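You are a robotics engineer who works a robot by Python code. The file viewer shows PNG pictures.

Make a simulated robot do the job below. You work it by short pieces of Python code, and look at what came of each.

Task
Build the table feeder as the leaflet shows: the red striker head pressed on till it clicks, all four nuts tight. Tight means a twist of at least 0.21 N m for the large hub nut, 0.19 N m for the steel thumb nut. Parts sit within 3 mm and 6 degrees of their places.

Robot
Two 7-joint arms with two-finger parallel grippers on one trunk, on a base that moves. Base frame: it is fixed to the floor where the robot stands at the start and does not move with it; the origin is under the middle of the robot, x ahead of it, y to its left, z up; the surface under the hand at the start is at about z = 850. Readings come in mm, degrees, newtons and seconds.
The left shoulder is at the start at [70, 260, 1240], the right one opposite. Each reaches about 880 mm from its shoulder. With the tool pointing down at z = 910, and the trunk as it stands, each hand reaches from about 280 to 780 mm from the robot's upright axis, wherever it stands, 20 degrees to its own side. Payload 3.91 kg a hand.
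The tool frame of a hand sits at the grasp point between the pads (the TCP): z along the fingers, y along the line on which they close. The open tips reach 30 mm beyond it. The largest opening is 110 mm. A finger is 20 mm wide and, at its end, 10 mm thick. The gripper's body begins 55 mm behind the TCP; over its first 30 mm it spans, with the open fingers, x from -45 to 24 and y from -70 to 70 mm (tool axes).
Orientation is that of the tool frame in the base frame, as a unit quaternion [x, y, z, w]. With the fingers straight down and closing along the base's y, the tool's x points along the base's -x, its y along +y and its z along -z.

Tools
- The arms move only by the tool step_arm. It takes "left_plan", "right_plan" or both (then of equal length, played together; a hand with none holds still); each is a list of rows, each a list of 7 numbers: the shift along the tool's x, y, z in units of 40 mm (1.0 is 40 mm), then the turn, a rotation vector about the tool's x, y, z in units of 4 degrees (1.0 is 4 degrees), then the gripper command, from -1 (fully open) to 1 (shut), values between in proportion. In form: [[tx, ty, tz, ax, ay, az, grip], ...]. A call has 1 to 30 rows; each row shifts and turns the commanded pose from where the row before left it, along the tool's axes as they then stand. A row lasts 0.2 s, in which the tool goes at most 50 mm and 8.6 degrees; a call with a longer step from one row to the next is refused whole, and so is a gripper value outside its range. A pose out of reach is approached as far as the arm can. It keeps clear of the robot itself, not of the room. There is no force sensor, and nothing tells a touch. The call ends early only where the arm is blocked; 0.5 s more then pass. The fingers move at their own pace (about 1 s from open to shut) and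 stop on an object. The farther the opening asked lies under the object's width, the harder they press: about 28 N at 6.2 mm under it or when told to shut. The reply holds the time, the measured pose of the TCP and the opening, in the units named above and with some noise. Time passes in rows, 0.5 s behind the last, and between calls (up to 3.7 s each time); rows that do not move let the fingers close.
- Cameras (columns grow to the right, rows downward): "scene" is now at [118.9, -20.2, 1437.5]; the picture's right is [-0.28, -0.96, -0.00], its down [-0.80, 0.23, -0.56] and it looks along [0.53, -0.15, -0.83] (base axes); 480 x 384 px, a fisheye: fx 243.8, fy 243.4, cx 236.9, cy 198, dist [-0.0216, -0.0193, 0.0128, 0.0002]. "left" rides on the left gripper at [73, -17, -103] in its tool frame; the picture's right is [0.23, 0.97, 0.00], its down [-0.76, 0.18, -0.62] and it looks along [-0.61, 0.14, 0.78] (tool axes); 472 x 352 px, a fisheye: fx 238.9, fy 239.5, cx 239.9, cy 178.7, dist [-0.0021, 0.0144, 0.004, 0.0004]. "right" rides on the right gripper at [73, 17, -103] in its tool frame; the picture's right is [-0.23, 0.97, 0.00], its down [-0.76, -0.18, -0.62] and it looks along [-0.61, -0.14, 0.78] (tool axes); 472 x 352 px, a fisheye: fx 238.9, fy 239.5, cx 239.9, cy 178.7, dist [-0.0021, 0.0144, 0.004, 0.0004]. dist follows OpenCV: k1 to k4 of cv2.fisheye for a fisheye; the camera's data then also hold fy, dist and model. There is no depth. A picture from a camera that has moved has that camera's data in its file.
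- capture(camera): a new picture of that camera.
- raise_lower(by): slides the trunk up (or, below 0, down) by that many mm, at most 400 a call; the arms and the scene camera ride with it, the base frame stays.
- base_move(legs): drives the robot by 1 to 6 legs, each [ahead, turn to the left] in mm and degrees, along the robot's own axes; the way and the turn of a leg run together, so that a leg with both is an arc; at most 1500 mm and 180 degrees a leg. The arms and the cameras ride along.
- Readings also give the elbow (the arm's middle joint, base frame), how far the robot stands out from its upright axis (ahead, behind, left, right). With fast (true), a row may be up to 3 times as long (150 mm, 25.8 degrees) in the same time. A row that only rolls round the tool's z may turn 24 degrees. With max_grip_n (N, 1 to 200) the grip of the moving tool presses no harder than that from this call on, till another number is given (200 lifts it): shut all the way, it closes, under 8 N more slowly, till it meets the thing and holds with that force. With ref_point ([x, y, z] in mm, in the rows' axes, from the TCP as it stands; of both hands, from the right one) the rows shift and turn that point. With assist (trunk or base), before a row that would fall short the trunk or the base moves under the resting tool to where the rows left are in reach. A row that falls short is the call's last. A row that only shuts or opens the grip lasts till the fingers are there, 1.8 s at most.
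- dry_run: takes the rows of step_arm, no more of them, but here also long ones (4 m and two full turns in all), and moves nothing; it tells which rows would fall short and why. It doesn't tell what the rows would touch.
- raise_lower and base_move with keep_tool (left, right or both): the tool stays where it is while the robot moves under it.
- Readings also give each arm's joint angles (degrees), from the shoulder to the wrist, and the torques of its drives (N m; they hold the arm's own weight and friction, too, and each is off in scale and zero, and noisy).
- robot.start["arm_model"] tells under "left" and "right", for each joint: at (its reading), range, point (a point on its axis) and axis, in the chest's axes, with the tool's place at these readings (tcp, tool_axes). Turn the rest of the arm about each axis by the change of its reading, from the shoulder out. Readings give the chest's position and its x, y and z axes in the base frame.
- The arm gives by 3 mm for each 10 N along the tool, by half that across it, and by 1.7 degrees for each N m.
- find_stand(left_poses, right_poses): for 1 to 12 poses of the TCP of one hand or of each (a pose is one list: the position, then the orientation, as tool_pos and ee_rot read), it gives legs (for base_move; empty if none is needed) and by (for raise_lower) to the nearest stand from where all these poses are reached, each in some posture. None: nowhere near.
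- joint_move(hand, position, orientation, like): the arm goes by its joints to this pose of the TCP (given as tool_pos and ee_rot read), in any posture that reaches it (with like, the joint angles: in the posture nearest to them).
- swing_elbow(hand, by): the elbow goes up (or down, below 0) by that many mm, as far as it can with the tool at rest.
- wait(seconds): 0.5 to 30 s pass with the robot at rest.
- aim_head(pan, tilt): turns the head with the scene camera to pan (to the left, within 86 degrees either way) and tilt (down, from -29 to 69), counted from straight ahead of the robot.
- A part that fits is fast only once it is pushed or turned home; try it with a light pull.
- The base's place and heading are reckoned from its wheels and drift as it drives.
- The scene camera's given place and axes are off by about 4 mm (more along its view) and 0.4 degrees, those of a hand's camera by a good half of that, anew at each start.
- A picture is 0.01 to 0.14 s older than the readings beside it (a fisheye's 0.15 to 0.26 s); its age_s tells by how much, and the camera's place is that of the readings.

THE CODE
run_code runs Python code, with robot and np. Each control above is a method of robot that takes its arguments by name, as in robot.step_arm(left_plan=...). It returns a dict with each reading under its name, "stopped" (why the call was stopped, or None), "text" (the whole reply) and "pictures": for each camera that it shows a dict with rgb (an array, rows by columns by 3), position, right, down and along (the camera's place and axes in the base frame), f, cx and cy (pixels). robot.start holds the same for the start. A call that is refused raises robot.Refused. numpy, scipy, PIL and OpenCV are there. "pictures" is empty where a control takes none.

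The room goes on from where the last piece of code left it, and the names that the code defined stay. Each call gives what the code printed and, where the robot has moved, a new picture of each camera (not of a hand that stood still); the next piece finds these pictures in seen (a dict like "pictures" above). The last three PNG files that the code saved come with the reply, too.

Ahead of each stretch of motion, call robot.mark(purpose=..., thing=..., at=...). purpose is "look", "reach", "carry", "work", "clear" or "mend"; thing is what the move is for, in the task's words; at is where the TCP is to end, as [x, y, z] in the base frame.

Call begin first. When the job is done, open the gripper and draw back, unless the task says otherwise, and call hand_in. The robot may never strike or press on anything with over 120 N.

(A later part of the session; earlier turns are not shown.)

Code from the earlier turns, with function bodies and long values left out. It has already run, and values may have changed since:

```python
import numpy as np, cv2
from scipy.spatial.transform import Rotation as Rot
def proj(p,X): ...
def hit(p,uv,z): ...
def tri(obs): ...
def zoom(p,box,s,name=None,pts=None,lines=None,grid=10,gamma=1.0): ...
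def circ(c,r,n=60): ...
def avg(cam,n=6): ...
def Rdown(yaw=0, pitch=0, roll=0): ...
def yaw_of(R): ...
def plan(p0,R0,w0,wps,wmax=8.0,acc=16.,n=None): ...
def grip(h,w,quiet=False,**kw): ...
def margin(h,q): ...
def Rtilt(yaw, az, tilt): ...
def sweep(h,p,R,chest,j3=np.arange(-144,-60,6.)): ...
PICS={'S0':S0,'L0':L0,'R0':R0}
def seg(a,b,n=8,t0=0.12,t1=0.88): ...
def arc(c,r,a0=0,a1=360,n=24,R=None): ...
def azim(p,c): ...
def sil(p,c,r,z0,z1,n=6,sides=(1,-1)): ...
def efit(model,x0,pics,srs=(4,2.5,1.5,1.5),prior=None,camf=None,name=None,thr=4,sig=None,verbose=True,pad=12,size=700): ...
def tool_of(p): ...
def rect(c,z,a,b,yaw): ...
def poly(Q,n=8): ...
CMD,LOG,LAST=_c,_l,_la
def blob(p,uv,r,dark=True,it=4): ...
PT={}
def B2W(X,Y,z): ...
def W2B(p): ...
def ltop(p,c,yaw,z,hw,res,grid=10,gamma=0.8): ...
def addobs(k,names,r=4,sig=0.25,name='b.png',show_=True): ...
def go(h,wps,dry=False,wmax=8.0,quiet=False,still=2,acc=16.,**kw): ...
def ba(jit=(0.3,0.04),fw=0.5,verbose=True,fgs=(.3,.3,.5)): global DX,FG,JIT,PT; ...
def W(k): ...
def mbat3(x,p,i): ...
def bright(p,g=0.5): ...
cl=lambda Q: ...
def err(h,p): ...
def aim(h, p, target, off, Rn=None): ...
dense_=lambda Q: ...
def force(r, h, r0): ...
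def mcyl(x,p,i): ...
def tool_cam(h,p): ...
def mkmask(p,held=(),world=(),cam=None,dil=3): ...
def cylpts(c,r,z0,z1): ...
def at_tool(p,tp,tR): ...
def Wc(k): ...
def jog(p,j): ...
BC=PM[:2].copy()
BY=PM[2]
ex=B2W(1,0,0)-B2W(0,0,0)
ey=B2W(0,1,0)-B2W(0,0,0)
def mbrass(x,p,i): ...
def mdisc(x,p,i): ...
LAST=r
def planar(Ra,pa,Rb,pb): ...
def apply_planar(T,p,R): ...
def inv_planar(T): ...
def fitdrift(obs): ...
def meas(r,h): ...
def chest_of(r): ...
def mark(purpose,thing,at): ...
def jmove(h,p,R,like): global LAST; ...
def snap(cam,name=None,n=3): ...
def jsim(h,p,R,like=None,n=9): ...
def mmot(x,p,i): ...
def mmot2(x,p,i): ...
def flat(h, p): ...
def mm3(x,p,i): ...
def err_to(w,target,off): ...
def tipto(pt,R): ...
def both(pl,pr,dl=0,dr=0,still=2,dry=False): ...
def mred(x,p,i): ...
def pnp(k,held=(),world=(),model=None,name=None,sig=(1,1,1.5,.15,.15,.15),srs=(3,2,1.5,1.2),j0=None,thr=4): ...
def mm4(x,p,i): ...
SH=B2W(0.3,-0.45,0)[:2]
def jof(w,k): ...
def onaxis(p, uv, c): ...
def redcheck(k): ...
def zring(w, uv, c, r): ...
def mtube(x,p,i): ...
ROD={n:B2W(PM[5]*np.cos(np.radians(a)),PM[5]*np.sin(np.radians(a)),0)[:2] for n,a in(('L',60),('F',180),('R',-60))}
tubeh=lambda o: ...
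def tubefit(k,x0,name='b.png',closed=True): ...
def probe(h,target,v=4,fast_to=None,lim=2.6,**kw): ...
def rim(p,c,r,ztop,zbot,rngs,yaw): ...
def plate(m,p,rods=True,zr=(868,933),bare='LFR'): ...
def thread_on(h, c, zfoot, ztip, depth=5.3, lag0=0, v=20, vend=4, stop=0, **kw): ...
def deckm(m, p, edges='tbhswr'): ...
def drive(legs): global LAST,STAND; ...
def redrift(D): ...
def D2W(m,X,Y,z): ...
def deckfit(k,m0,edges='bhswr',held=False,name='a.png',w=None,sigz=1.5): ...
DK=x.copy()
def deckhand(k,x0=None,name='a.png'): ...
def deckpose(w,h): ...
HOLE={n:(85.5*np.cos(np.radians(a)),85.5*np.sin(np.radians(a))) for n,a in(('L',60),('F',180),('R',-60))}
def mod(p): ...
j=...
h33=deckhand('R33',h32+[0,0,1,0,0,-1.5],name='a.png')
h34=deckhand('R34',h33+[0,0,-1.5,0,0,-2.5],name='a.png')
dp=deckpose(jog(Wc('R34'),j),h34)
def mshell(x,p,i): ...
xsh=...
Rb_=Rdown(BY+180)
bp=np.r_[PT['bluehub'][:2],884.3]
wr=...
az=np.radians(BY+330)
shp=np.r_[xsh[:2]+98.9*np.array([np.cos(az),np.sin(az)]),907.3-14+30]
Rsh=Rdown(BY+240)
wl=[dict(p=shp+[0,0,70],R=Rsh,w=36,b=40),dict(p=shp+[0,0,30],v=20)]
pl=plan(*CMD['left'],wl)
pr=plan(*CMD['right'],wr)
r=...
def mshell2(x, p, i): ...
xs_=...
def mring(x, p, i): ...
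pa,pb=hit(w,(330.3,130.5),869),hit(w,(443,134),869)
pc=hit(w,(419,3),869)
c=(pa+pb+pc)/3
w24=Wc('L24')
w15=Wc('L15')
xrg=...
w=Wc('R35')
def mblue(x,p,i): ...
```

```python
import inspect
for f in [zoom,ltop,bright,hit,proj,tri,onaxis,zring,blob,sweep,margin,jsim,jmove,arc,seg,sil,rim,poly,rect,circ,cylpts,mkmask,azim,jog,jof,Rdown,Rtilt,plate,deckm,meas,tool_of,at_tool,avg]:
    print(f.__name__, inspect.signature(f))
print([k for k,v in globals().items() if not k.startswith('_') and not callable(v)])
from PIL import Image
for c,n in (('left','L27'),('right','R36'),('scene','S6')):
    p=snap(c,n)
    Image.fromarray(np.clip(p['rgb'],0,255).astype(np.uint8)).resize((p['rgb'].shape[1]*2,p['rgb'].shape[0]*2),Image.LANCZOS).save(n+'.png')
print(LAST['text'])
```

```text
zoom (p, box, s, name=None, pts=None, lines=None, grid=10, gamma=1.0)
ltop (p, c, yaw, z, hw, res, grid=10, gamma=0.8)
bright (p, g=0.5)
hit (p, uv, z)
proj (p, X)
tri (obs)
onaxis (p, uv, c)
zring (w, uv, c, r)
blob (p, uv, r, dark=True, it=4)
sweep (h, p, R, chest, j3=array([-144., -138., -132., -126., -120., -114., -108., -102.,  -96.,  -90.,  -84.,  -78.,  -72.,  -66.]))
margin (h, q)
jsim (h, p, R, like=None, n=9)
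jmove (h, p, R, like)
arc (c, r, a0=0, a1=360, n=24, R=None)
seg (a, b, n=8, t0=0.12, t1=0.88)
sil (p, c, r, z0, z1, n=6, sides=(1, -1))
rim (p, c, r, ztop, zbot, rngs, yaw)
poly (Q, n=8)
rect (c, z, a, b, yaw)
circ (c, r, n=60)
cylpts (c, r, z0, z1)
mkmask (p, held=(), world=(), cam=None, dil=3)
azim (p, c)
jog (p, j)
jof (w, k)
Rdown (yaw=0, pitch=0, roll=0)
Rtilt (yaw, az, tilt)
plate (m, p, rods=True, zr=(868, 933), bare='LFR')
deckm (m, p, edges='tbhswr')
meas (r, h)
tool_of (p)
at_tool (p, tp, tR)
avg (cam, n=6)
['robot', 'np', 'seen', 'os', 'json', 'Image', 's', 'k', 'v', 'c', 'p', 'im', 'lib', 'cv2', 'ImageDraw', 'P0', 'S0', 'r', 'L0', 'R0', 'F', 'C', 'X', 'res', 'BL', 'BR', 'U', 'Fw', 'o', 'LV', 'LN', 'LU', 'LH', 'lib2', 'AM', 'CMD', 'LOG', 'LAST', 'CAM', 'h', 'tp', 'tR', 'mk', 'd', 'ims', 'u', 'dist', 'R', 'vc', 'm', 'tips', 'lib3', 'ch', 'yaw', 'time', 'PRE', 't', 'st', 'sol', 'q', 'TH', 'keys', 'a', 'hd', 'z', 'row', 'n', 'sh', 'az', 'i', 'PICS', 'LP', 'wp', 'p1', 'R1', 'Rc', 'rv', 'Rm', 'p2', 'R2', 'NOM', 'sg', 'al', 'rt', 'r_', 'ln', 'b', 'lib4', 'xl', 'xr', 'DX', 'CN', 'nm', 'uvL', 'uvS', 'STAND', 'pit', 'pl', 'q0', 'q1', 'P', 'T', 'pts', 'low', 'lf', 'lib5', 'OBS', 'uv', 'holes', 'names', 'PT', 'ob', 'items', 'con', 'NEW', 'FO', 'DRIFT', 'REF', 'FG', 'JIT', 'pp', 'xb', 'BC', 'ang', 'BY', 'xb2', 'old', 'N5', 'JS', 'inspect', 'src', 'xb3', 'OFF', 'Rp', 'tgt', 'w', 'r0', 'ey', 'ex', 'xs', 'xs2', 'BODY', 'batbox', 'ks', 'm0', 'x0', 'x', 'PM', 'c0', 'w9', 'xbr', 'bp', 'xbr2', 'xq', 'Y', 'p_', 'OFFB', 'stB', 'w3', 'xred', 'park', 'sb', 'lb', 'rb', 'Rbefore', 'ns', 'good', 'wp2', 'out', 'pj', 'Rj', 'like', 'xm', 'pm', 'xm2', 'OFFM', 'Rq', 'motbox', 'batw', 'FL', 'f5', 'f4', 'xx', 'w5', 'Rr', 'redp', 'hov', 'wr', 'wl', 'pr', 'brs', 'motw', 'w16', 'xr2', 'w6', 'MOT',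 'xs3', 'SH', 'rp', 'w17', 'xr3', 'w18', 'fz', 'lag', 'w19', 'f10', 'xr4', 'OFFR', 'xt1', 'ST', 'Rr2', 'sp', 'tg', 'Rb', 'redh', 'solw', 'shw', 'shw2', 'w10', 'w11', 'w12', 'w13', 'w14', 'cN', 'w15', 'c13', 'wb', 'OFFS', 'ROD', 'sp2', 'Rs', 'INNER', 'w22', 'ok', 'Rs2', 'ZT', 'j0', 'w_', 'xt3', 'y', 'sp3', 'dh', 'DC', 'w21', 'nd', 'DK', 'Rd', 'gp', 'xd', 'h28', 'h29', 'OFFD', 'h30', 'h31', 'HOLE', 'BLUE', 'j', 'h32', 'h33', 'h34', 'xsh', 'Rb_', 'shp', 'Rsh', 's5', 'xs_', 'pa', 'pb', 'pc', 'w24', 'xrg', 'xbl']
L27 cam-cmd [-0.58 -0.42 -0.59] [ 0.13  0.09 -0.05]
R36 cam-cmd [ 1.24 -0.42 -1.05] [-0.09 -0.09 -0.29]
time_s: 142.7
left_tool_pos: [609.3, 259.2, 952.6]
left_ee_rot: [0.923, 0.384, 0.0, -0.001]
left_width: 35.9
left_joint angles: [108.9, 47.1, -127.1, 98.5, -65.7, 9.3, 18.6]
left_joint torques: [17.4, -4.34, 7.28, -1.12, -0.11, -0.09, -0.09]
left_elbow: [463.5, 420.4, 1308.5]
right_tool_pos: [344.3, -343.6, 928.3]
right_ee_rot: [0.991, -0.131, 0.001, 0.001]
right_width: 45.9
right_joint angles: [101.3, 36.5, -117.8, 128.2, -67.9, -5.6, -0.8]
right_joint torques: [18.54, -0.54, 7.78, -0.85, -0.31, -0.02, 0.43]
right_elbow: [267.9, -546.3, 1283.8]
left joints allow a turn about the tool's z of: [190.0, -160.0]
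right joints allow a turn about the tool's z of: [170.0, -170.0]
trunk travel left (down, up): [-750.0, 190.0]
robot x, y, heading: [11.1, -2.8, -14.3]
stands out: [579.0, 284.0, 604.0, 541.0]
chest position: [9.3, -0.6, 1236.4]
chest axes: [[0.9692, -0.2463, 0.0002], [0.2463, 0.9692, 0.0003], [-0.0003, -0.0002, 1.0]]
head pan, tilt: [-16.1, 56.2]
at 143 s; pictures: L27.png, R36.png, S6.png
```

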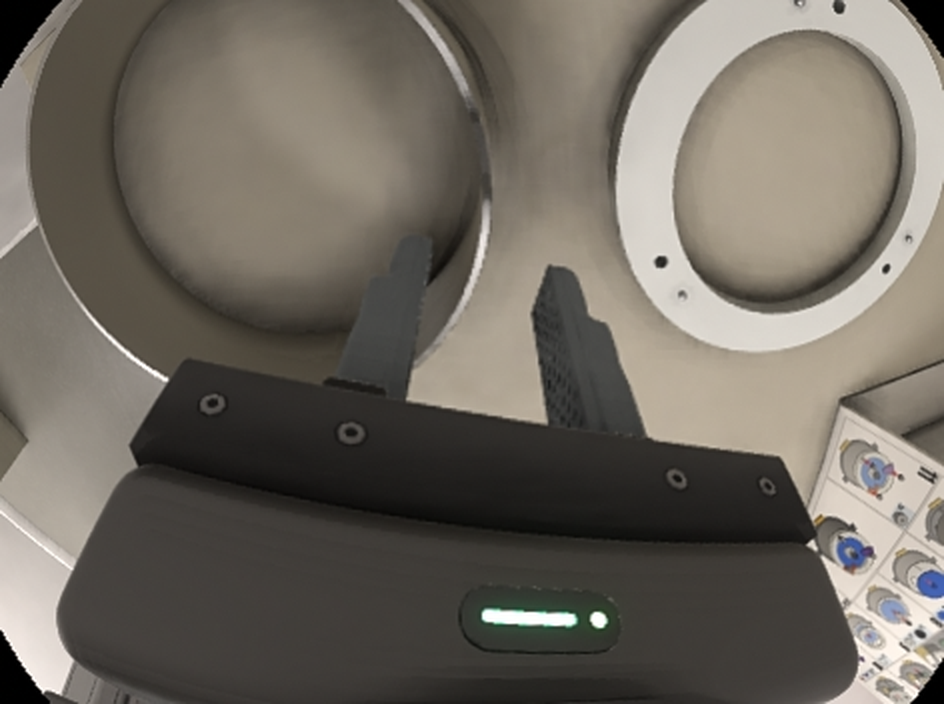

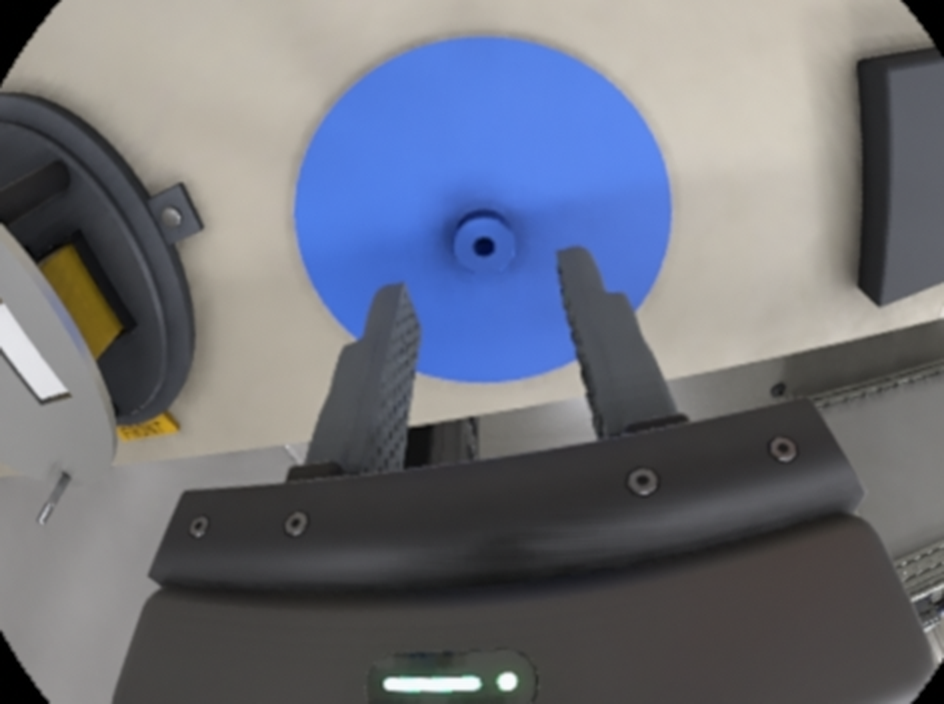

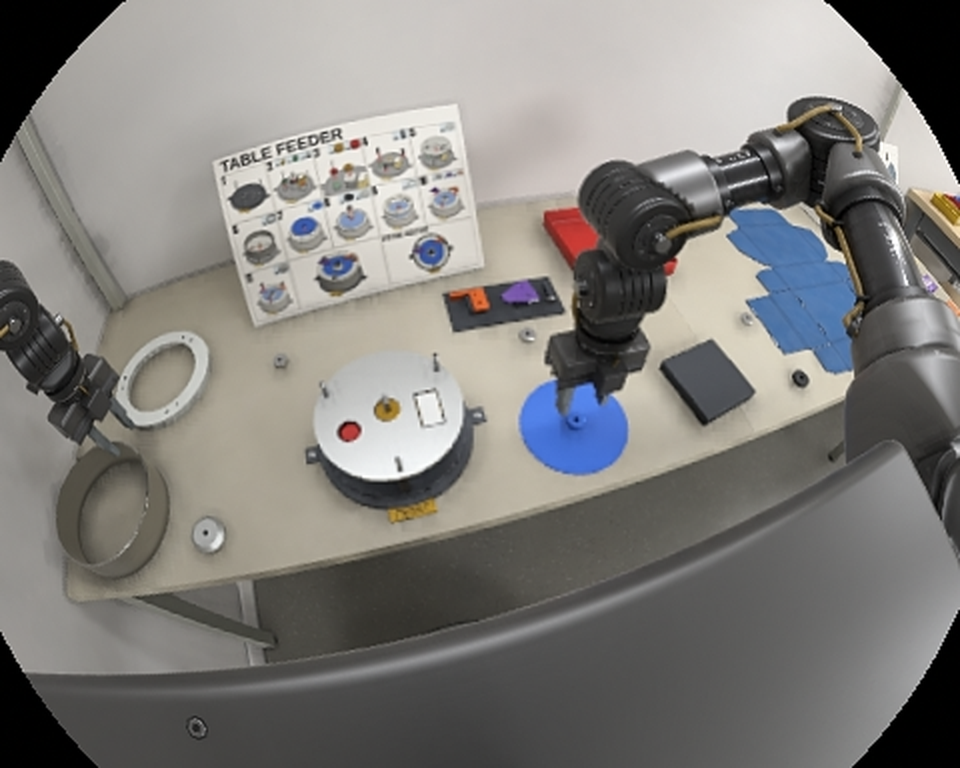

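```python
w=Wc('L27'); print(w['position'], azim(w,xs_))
T=lambda a,z,r:np.r_[xs_[:2]+r*np.array([np.cos(np.radians(a)),np.sin(np.radians(a))]),z]
zoom(w,(0,0,280,220),4,'a.png',lines=[circ(np.r_[xs_[:2],xs_[3]],xs_[2]),circ(np.r_[xs_[:2],849.5],xs_[4])],pts=[T(a,xs_[3],xs_[2]) for a in (0,90,180,270,315)],gamma=0.7)
print([ (a,proj(w,T(a,xs_[3],xs_[2])).round()) for a in range(0,360,30)])
```

```text
[ 646.99314701  322.79169997 1059.37161894] -2.9987425704506014
[(0, array([223.,  16.])), (30, array([158., -35.])), (60, array([ 83., -35.])), (90, array([31.,  7.])), (120, array([13., 65.])), (150, array([ 23., 120.])), (180, array([ 52., 164.])), (210, array([ 94., 193.])), (240, array([141., 204.])), (270, array([189., 193.])), (300, array([230., 157.])), (330, array([247.,  92.]))]
at 143 s; pictures: a.png
```

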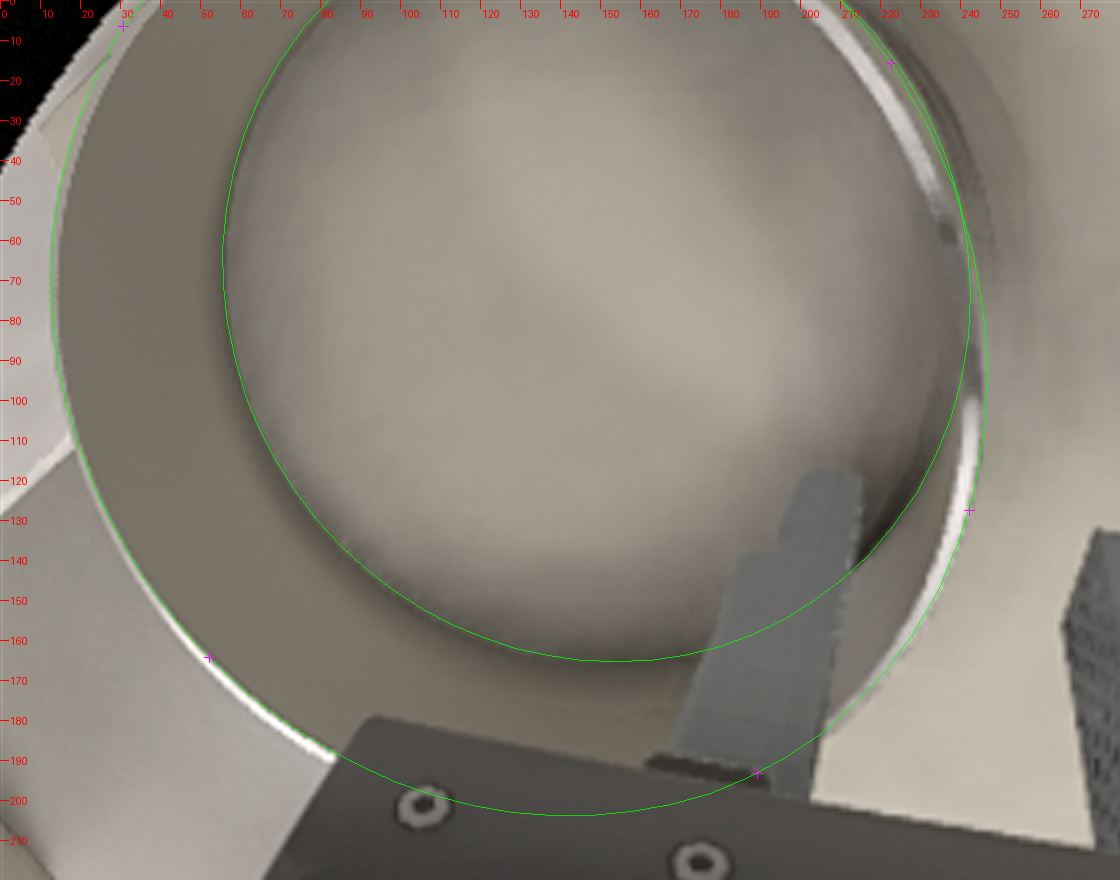

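```python
u=np.r_[xs_[:2]-shp[:2],0]; u/=np.linalg.norm(u)
shp2=shp+u*1.3; shp2[2]=922.3
mark('reach','grey shell',shp2)
r=go('left',[dict(p=shp2+[0,0,8],w=18,v=14,b=2),dict(p=shp2,w=14,v=5)],still=0)
rA=r
r=grip('left',0)
print(r['left_joint torques'])
rS0=r
p=snap('left','L28')
zoom(p,(0,0,330,250),3,'a.png',gamma=0.7)
```

```text
t 144.1 stopped None chest [9.8, -0.3, 1236.4]
left [609.41421142 260.39318855 920.8       ] err [ 1.2  1.7 -1.5] [ 0.12  0.3  -0.23] yaw -134.9 w 14.5 
   q [104.8, 47.1, -127.2, 97.0, -63.0, 7.1, 17.7] tq [17.3, -4.22, 7.16, -0.64, -0.11, -0.03, -0.01] elb [467.2, 417.0, 1289.6]
t 144.7 stopped None chest [9.7, -0.4, 1236.4]
left [609.61459772 260.19357559 920.9       ] err [ 1.4  1.5 -1.4] [ 0.02  0.26 -0.08] yaw -134.7 w 3.2 
   q [104.8, 47.1, -127.1, 97.0, -62.9, 7.1, 17.7] tq [16.98, -3.65, 6.87, -0.41, 0.0, -0.06, -0.15] elb [469.1, 421.8, 1290.1]
[16.98, -3.65, 6.87, -0.41, 0.0, -0.06, -0.15]
L28 cam-cmd [ 1.03  1.23 -0.31] [-0.12  0.24 -0.07]
at 145 s; pictures: scene, left, a.png
```

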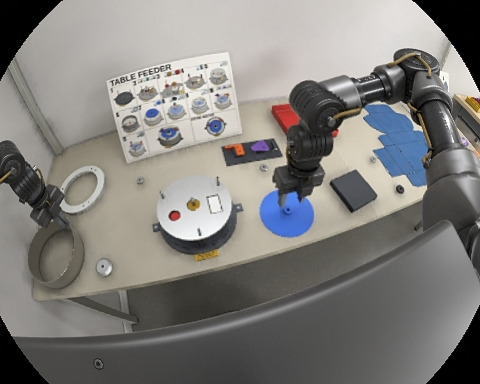

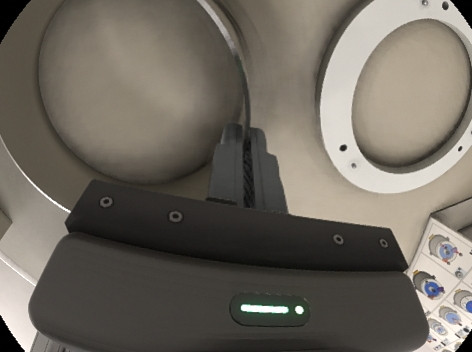

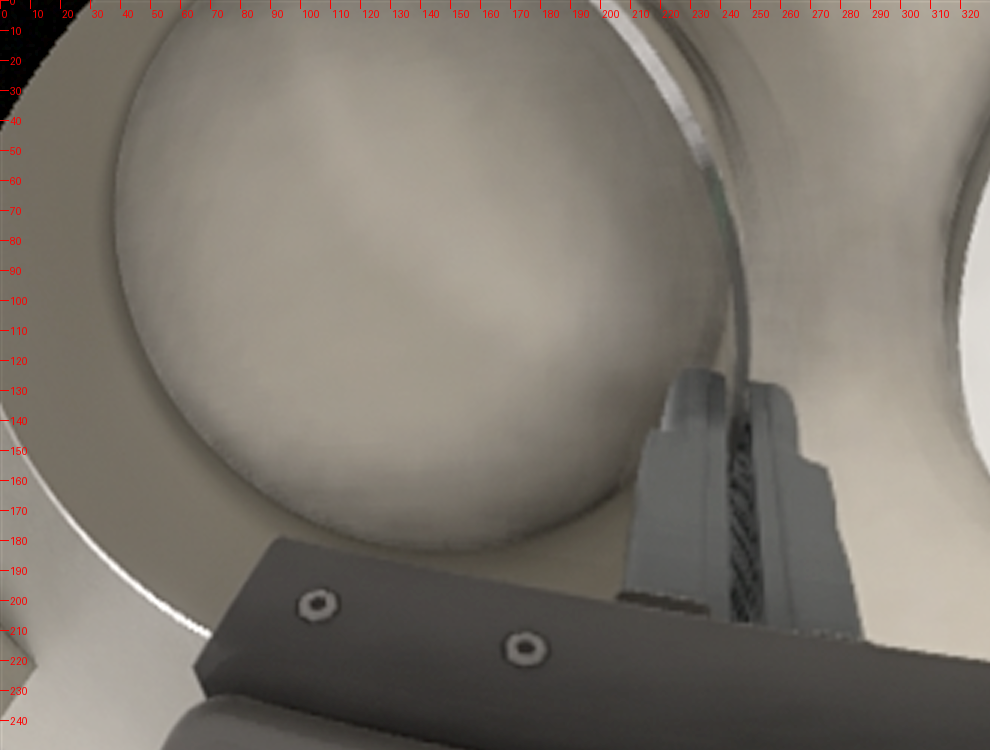

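```python
mark('carry','grey shell',B2W(99,0,948))
r=go('left',[dict(p=shp2+[0,0,8],v=4,b=2),dict(p=shp2+[0,0,32],v=10)])
print(force(r,'left',rS0))
p=snap('left','L29')
a=np.array(zoom(PICS['L28'],(0,0,300,250),2.6,gamma=0.7)); b=np.array(zoom(p,(0,0,300,250),2.6,gamma=0.7))
Image.fromarray(np.hstack([a,b])).save('a.png')
s=snap('scene','S7'); zoom(s,(10,180,130,300),7,'b.png')
```

```text
t 146.5 stopped None chest [9.7, -0.3, 1236.8]
left [609.51285789 261.09338058 953.6       ] err [ 1.3  2.4 -0.7] [-0.36 -0.03 -0.13] yaw -134.8 w 3.2 
   q [108.5, 48.1, -125.9, 98.8, -66.3, 9.0, 18.1] tq [17.47, -4.52, 7.72, -0.79, -0.2, 0.1, -0.08] elb [460.8, 428.0, 1303.9]
[-0.7  1.2 -0.8]
L29 cam-cmd [-1.11  3.01  0.52] [-0.48  0.12 -0.12]
at 146 s; pictures: scene, left, a.png, b.png
```

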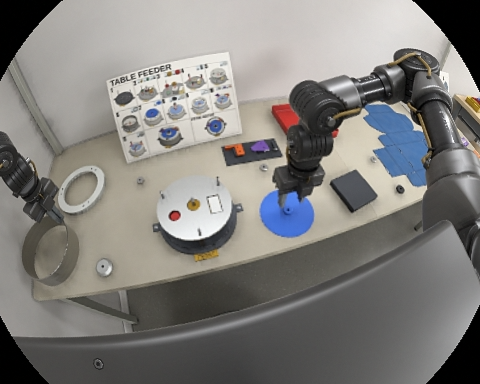

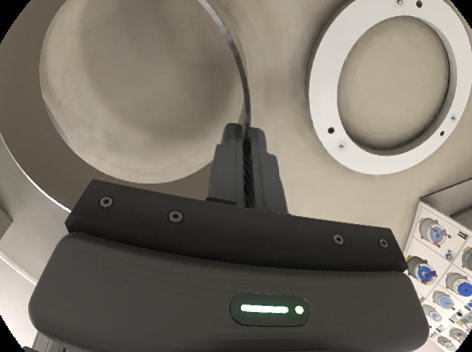

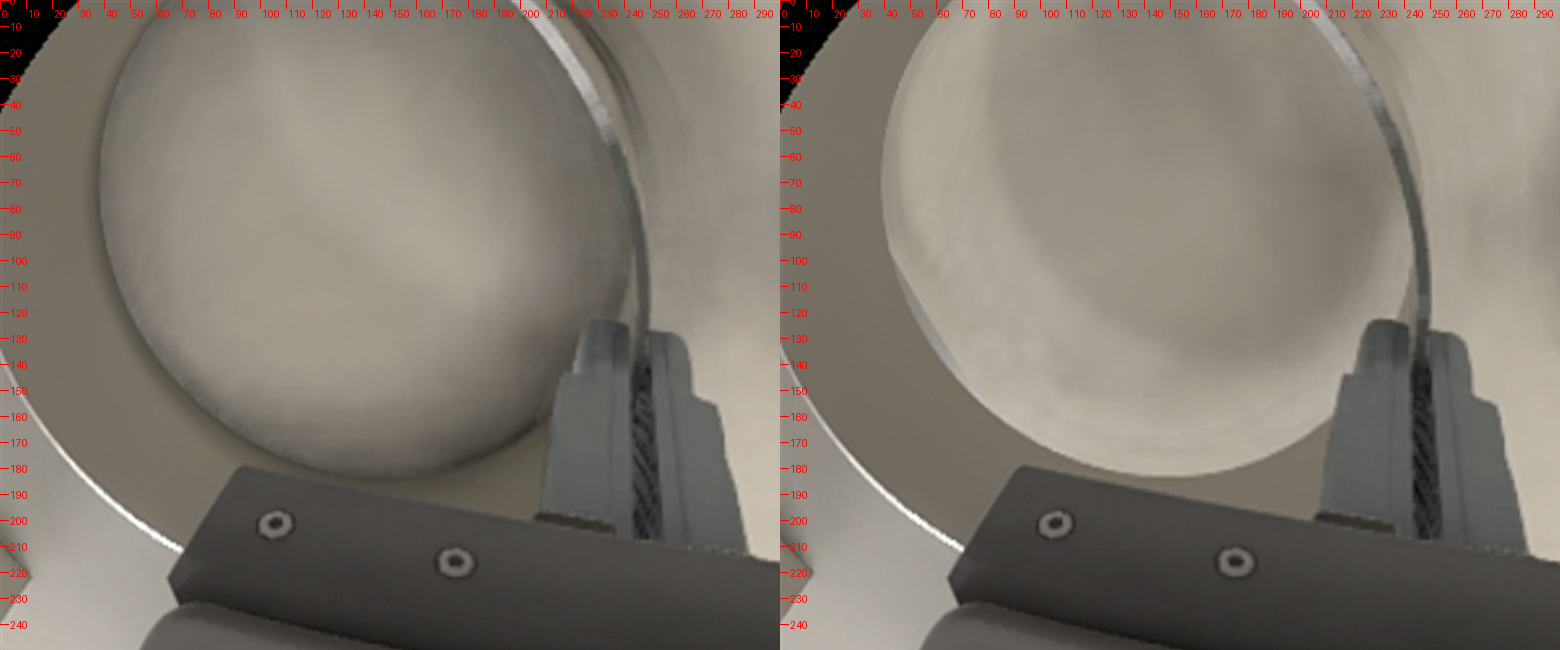

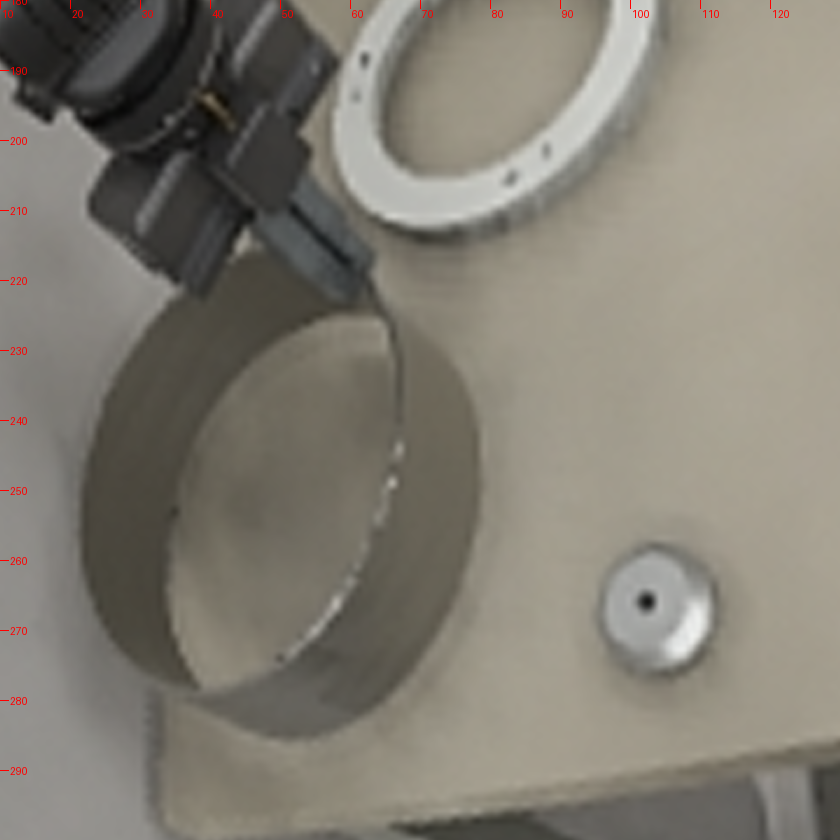

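```python
def shellm(x,p,i=0,top=True):
    # x: cx,cy,ztop,rx,ry,Ro,Ri,H  (flat tool frame)
    Rr=Rot.from_euler('xy',x[3:5],degrees=True).as_matrix(); c=np.array(x[:3]); cb=c+Rr@[0,0,-x[7]]
    E=[arc(cb,x[6],35,225,44,R=Rr)]
    if top: E+=[arc(c,x[5],-72,-25,14,R=Rr),arc(c,x[6],-72,-25,14,R=Rr),arc(c,x[5],135,180,12,R=Rr),arc(c,x[6],135,180,12,R=Rr)]
    return E
for k in('L28','L29'):
    f=flat('left',PICS[k]); f['mask']=mkmask(f,cam=f) if False else None
    if f['mask'] is None: f.pop('mask')
    x=efit(shellm,[0,98.7,-13.7,0,0,100,97.5,59],[f],sig=[2,1,1.5,1,1,.5,.5,1],srs=(4,2.5,1.5,1.2),name=k+'f.png',thr=3)
    if k=='L28': xh28=x
xh29=x
```

```text
fit [ -1.25  98.21 -14.6   -0.09  -0.36  99.98  97.41  59.3 ] sd [0.4  0.38 0.62 0.17 0.12 0.45 0.44 0.36] n [63] mad 0.12
fit [ -0.67  98.26 -13.96  -0.15  -0.16 100.04  97.34  60.54] sd [0.42 0.39 0.6  0.13 0.12 0.46 0.45 0.35] n [67] mad 0.10
at 146 s; pictures: L28f.png, L29f.png
```

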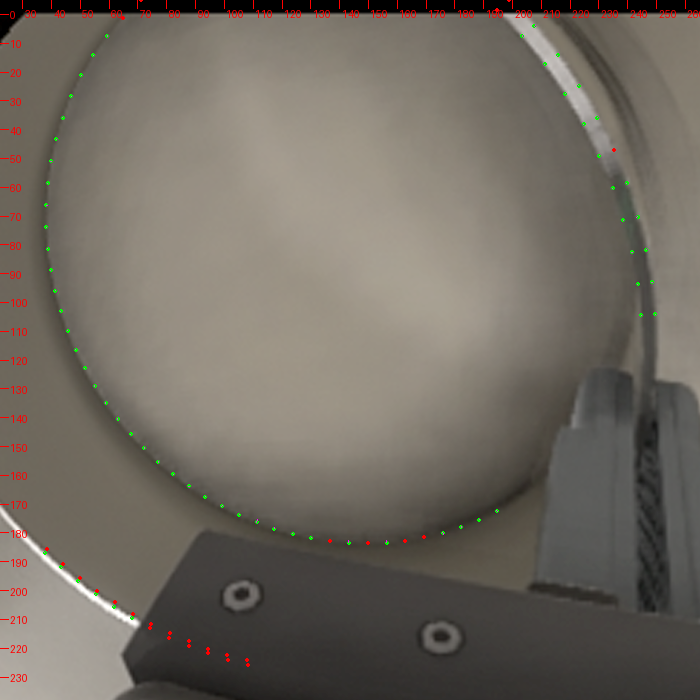

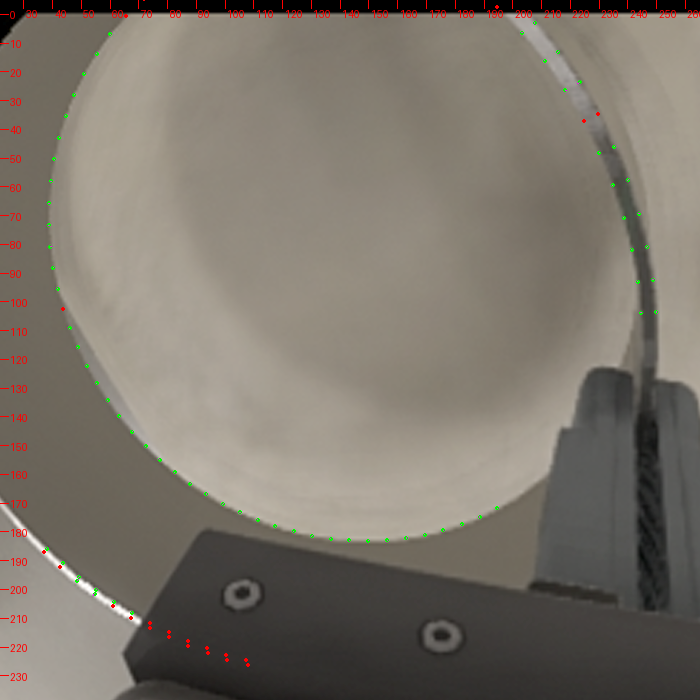

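```python
OFFSH=np.array([-0.7,-98.3,14.0])  # tool frame, centre of the top face
Rsh2=Rdown(BY+270)
cS=B2W(-0.3,0,917.2)-Rsh2@OFFSH   # seated
print(cS,W2B(cS))
hov=cS+[0,0,60+8]
p0=CMD['left'][0]
wps=[dict(p=p0+(hov-p0)*[0.25,0.25,0]+[0,0,80],R=Rdown(BY+248),v=36,b=40),dict(p=np.r_[hov[:2],1043],R=Rsh2,v=40,b=6),dict(p=hov,v=16)]
go('left',wps,dry=True,acc=9)
pl=plan(*CMD['left'],wps,acc=9)
for p_,R_,w_ in pl:
    c=W2B(p_+R_@OFFSH); print(c.round(0),'bottom',round(c[2]-60,1),'d rodL',round(np.linalg.norm((p_+R_@OFFSH-ROD['L'][:3] if len(ROD['L'])==3 else (p_+R_@OFFSH)[:2]-ROD['L'])[:2]),1))
```

```text
[ 548.247975   -143.37953835  931.2       ] [98.   0.7]
17 rows: every row is in reach
Traceback (most recent call last):
  File "code116", line 11, in <module>
    c=W2B(p_+R_@OFFSH); print(c.round(0),'bottom',round(c[2]-60,1),'d rodL',round(np.linalg.norm((p_+R_@OFFSH-ROD['L'][:3] if len(ROD['L'])==3 else (p_+R_@OFFSH)[:2]-ROD['L'])[:2]),1))
                                                        ~^^^
IndexError: index 2 is out of bounds for axis 0 with size 2
at 146 s; pictures: scene
```

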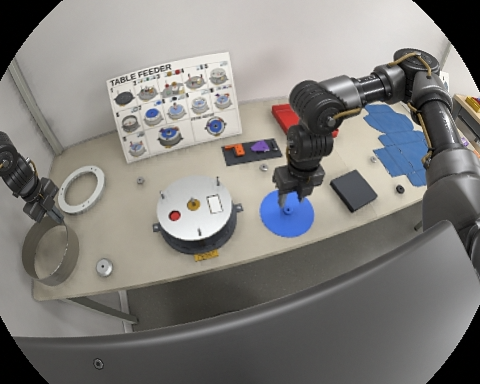

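```python
for p_,R_,w_ in pl:
    c=p_+R_@OFFSH; print(W2B(c).round(0),'bottom',round(c[2]-60,1))
```

```text
[-31. 447.] bottom 884.9
[-30. 433.] bottom 894.9
[-29. 411.] bottom 910.5
[-28. 381.] bottom 931.3
[-26. 348.] bottom 950.6
[-24. 308.] bottom 960.7
[-21. 263.] bottom 962.3
[-19. 219.] bottom 963.4
[-15. 175.] bottom 964.5
[-12. 131.] bottom 965.7
[-8. 86.] bottom 966.8
[-5. 47.] bottom 967.8
[-2. 17.] bottom 968.6
[-0.  0.] bottom 963.4
[-0.  0.] bottom 947.6
[-0.  0.] bottom 932.6
[-0.  0.] bottom 925.2
at 146 s; pictures: none, as the robot has not moved
```

```python
mark('carry','grey shell',cS+[0,0,17])
wps[-1]['v']=12
r=go('left',wps,acc=9)
p=snap('left','L30'); s=snap('scene','S8')
zoom(p,(0,0,300,250),4,'a.png',gamma=0.8); zoom(s,(130,130,270,270),6,'b.png')
```

```text
t 151.3 stopped None chest [9.4, -0.5, 1242.0]
left [ 548.09056578 -141.22612185 1000.1       ] err [-0.2  2.2  0.9] [ 0.27  0.21 -0.22] yaw -104.8 w 3.2 
   q [105.8, -5.6, -115.2, 74.6, -68.2, 22.4, 80.3] tq [21.33, 1.68, 6.78, -2.94, -0.13, 0.38, -0.12] elb [477.9, 82.9, 1331.1]
L30 cam-cmd [-2.17  2.37  1.4 ] [ 0.24  0.27 -0.24]
at 151 s; pictures: scene, left, a.png, b.png
```

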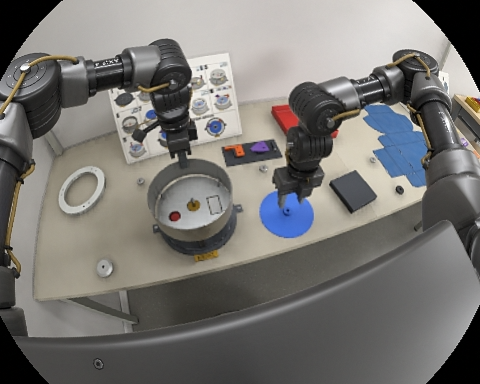

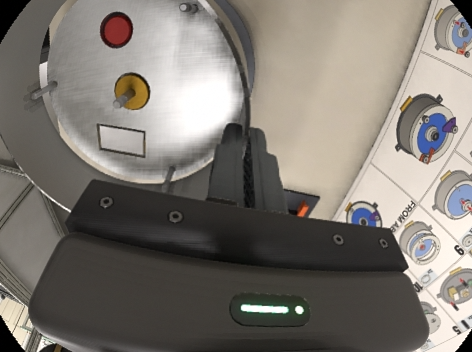

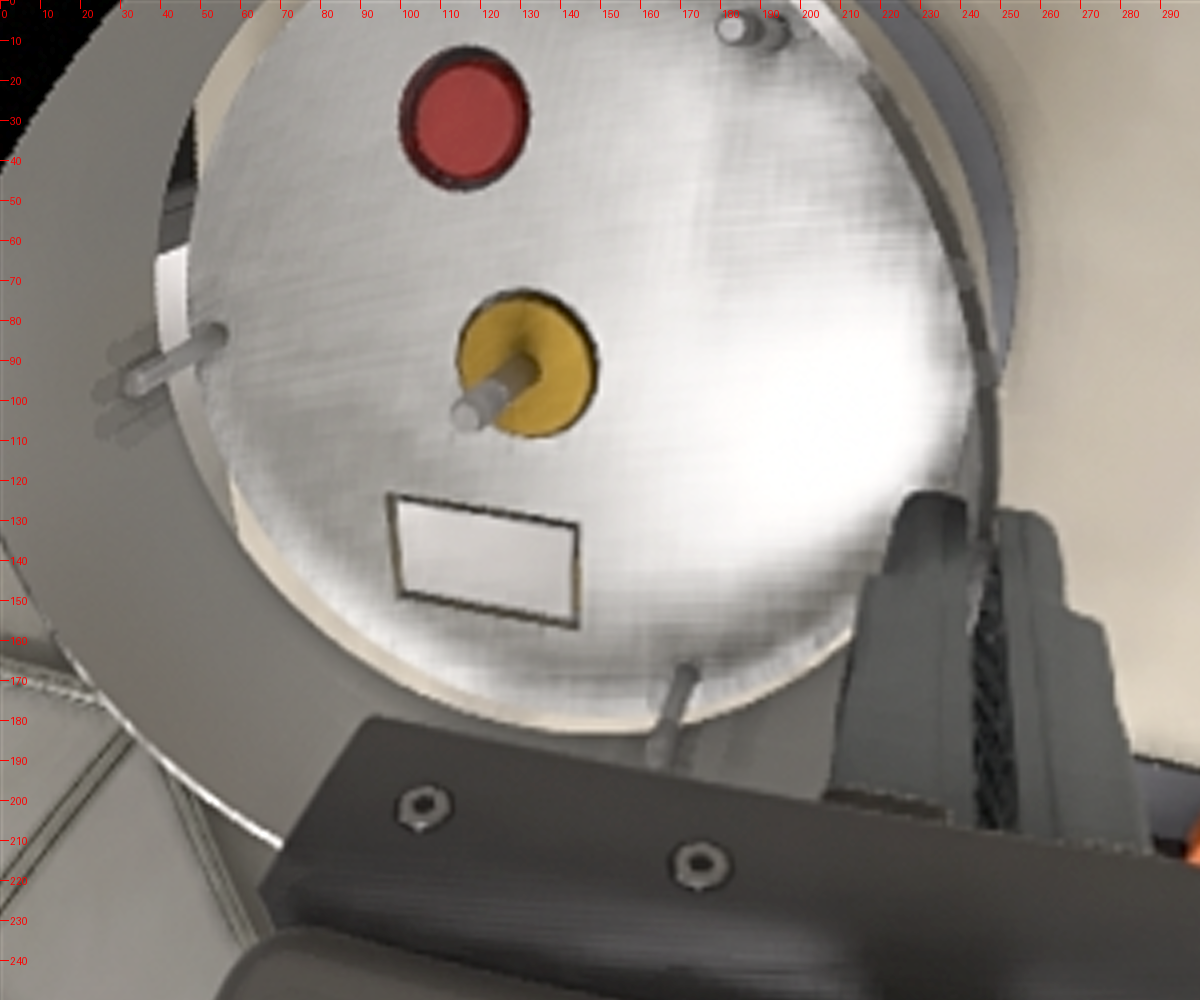

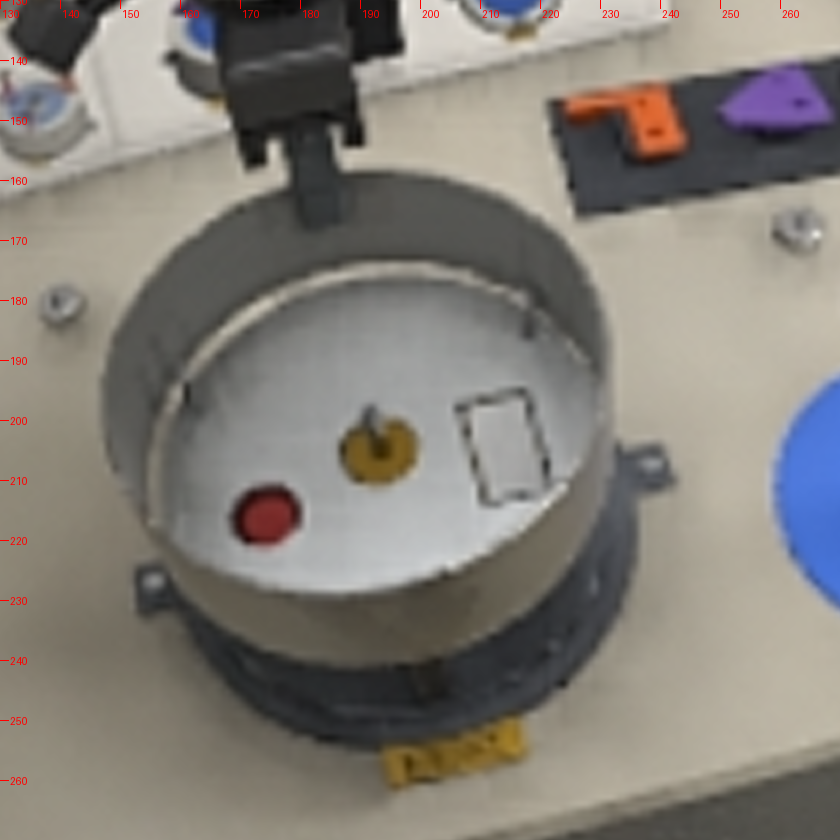

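```python
DKP=DK.copy(); DKP[:4]=[BC[0],BC[1],917.0,BY]
def topm(p,rngs=((85,290,44),),edges='hsw',rods='LF',shaft=True):
    m=DKP; Z=Rot.from_euler('z',m[3],degrees=True).as_matrix(); c=np.array([m[0],m[1],0]); T=lambda X,Y,z=m[2]:c+Z@[X,Y,z]
    E=[arc(T(0,0),m[4],BY+a,BY+b,n) for a,b,n in rngs]
    if 'h' in edges: E.append(arc(T(0,0),m[6],0,360,20))
    if 's' in edges: E.append(arc(T(m[7],m[8]),m[9],0,360,20))
    if 'w' in edges: E+=poly(rect(T(m[10],m[11]),m[2],m[12],m[13],m[3]),7)
    for k in rods: E+=sil(p,ROD[k],2.6,920,936,4)
    if shaft: E+=sil(p,SH,3.75,921,935,4)
    return E
f=flat('left',PICS['L30']); xh30=efit(shellm,xh29,[f],sig=[2,1,1.5,1,1,.01,.01,.01],srs=(2.5,1.5,1.2),thr=3)
f=flat('left',PICS['L29']); xh29b=efit(shellm,xh29,[f],sig=[2,1,1.5,1,1,.01,.01,.01],srs=(2.5,1.5,1.2),thr=3)
w30=pnp('L30',model=lambda p:topm(p,rngs=((115,290,44),)),name='a.png',sig=(1.5,1.5,1.5,.3,.3,.3))
print(jof(w30,'L30'))
def shell_world(w,x):
    tp,tR=w['tool']; Fl=np.diag([1.,-1,-1]); Rr=Rot.from_euler('xy',x[3:5],degrees=True).as_matrix()
    c=tp+tR@Fl@x[:3]; ax=tR@Fl@Rr@[0,0,1]; cb=c-ax*x[7]
    print('top',W2B(c).round(2),round(c[2],2),'bottom',W2B(cb).round(2),round(cb[2],2),'axis lean',np.degrees([ax@ex,ax@ey]).round(2)); return cb
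cb=shell_world(w30,xh30)
```

```text
fit [ -0.53  98.39 -13.75  -0.32  -0.13 100.04  97.34  60.54] sd [0.23 0.17 0.27 0.13 0.12 0.01 0.01 0.01] n [74] mad 0.09
fit [ -0.65  98.26 -13.88  -0.17  -0.16 100.04  97.34  60.54] sd [0.24 0.16 0.25 0.13 0.12 0.01 0.01 0.01] n [71] mad 0.11
fit [-1.65  0.32 -1.58  0.41  0.18 -0.23] sd [0.22 0.3  0.5  0.12 0.16 0.1 ] n [122] mad 0.20
[-1.64910794  0.32168995 -1.57671354]
top [-2.14  0.54] 984.35 bottom [-2.09  1.05] 923.81 axis lean [-0.05 -0.48]
at 151 s; pictures: a.png
```

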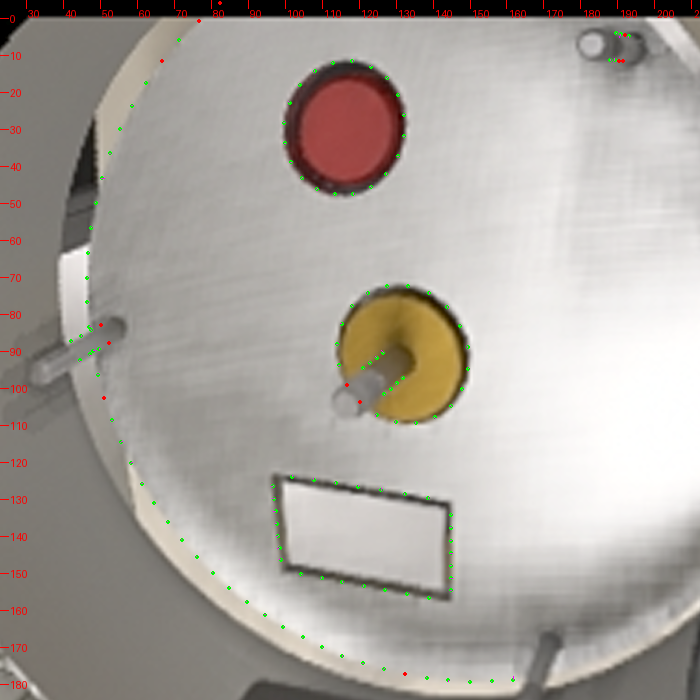

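```python
corr=ex*1.9-ey*1.0
hov2=hov+corr
rS1=LAST
r=go('left',[dict(p=hov2+[0,0,-3],v=3,b=0.5),dict(p=hov2+[0,0,-15],v=4)])
print(force(r,'left',rS1))
p=snap('left','L31')
f=flat('left',PICS['L31']); xh31=efit(lambda x,p,i:shellm(x,p,i)[1:],xh30,[f],sig=[1,1,1.5,1,1,.01,.01,.01],srs=(2.5,1.5,1.2),thr=3)
w31=pnp('L31',model=lambda p:topm(p,rngs=((115,290,44),)),name='a.png',sig=(1.5,1.5,1.5,.3,.3,.3),j0=jof(w30,'L30'))
cb=shell_world(w31,xh30)
```

```text
t 152.7 stopped None chest [9.4, -0.6, 1242.0]
left [ 549.29501023 -143.52379754  983.1       ] err [-0.5  1.3 -1.1] [ 0.27  0.21 -0.22] yaw -104.8 w 3.2 
   q [104.1, -6.2, -116.0, 73.3, -67.5, 21.4, 79.9] tq [22.1, 1.63, 7.12, -2.46, -0.16, 0.47, -0.08] elb [480.1, 77.9, 1316.9]
[ 1.4 -0.8 -2.2]
L31 cam-cmd [-1.75  1.7  -0.32] [ 0.18  0.23 -0.19]
fit [ -0.75  98.39 -14.32   0.05   0.32 100.04  97.34  60.54] sd [0.37 0.17 1.16 0.72 0.74 0.01 0.01 0.01] n [31] mad 0.13
fit [-0.45  0.59 -0.79  0.32  0.29 -0.22] sd [0.17 0.25 0.54 0.11 0.16 0.09] n [115] mad 0.18
top [-0.84 -0.04] 968.69 bottom [-0.87  0.35] 908.15 axis lean [ 0.03 -0.37]
at 153 s; pictures: scene, left, a.png
```

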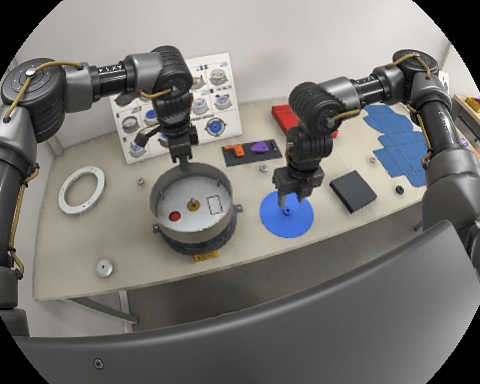

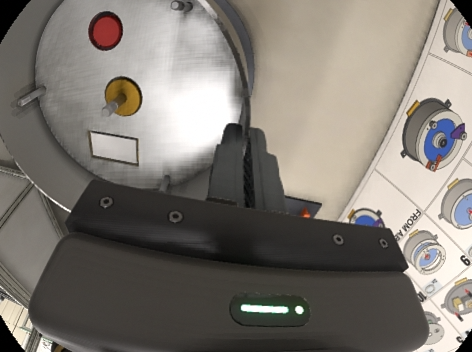

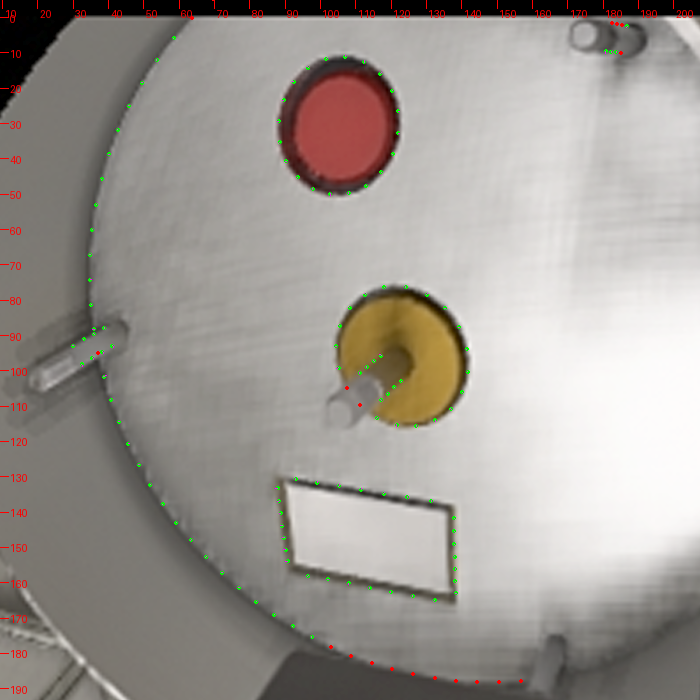

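```python
low=np.r_[hov2[:2],948.6]
r=go('left',[dict(p=low+[0,0,6],v=12,b=1),dict(p=low,v=3.5)])
print(force(r,'left',rS1))
p=snap('left','L32'); s=snap('scene','S9')
w32=pnp('L32',model=lambda p:topm(p,rngs=((115,230,30),)),name='a.png',sig=(1.5,1.5,1.5,.3,.3,.3),j0=jof(w31,'L31'))
cb=shell_world(w32,xh30); print(w32['tool'][0])
zoom(s,(130,130,270,270),6,'b.png')
```

```text
t 154.2 stopped None chest [9.2, -0.5, 1242.1]
left [ 548.49520506 -143.62534403  949.3       ] err [-1.3  1.2  0.7] [ 0.2   0.3  -0.22] yaw -104.8 w 3.2 
   q [100.3, -6.6, -117.3, 71.9, -65.8, 18.6, 79.4] tq [20.5, 1.77, 6.36, -1.38, -0.21, 0.54, -0.1] elb [483.0, 75.4, 1297.8]
[ 2.6 -2.3  0.1]
L32 cam-cmd [-3.2   1.02  0.96] [ 0.19  0.29 -0.08]
fit [ 0.06  0.3   1.71  0.15  0.23 -0.1 ] sd [0.21 0.3  0.64 0.14 0.17 0.13] n [96] mad 0.27
top [-0.83  0.02] 934.62 bottom [-0.76  0.25] 874.08 axis lean [-0.07 -0.21]
[ 547.79279782 -143.61343124  947.93514099]
at 154 s; pictures: scene, left, a.png, b.png
```

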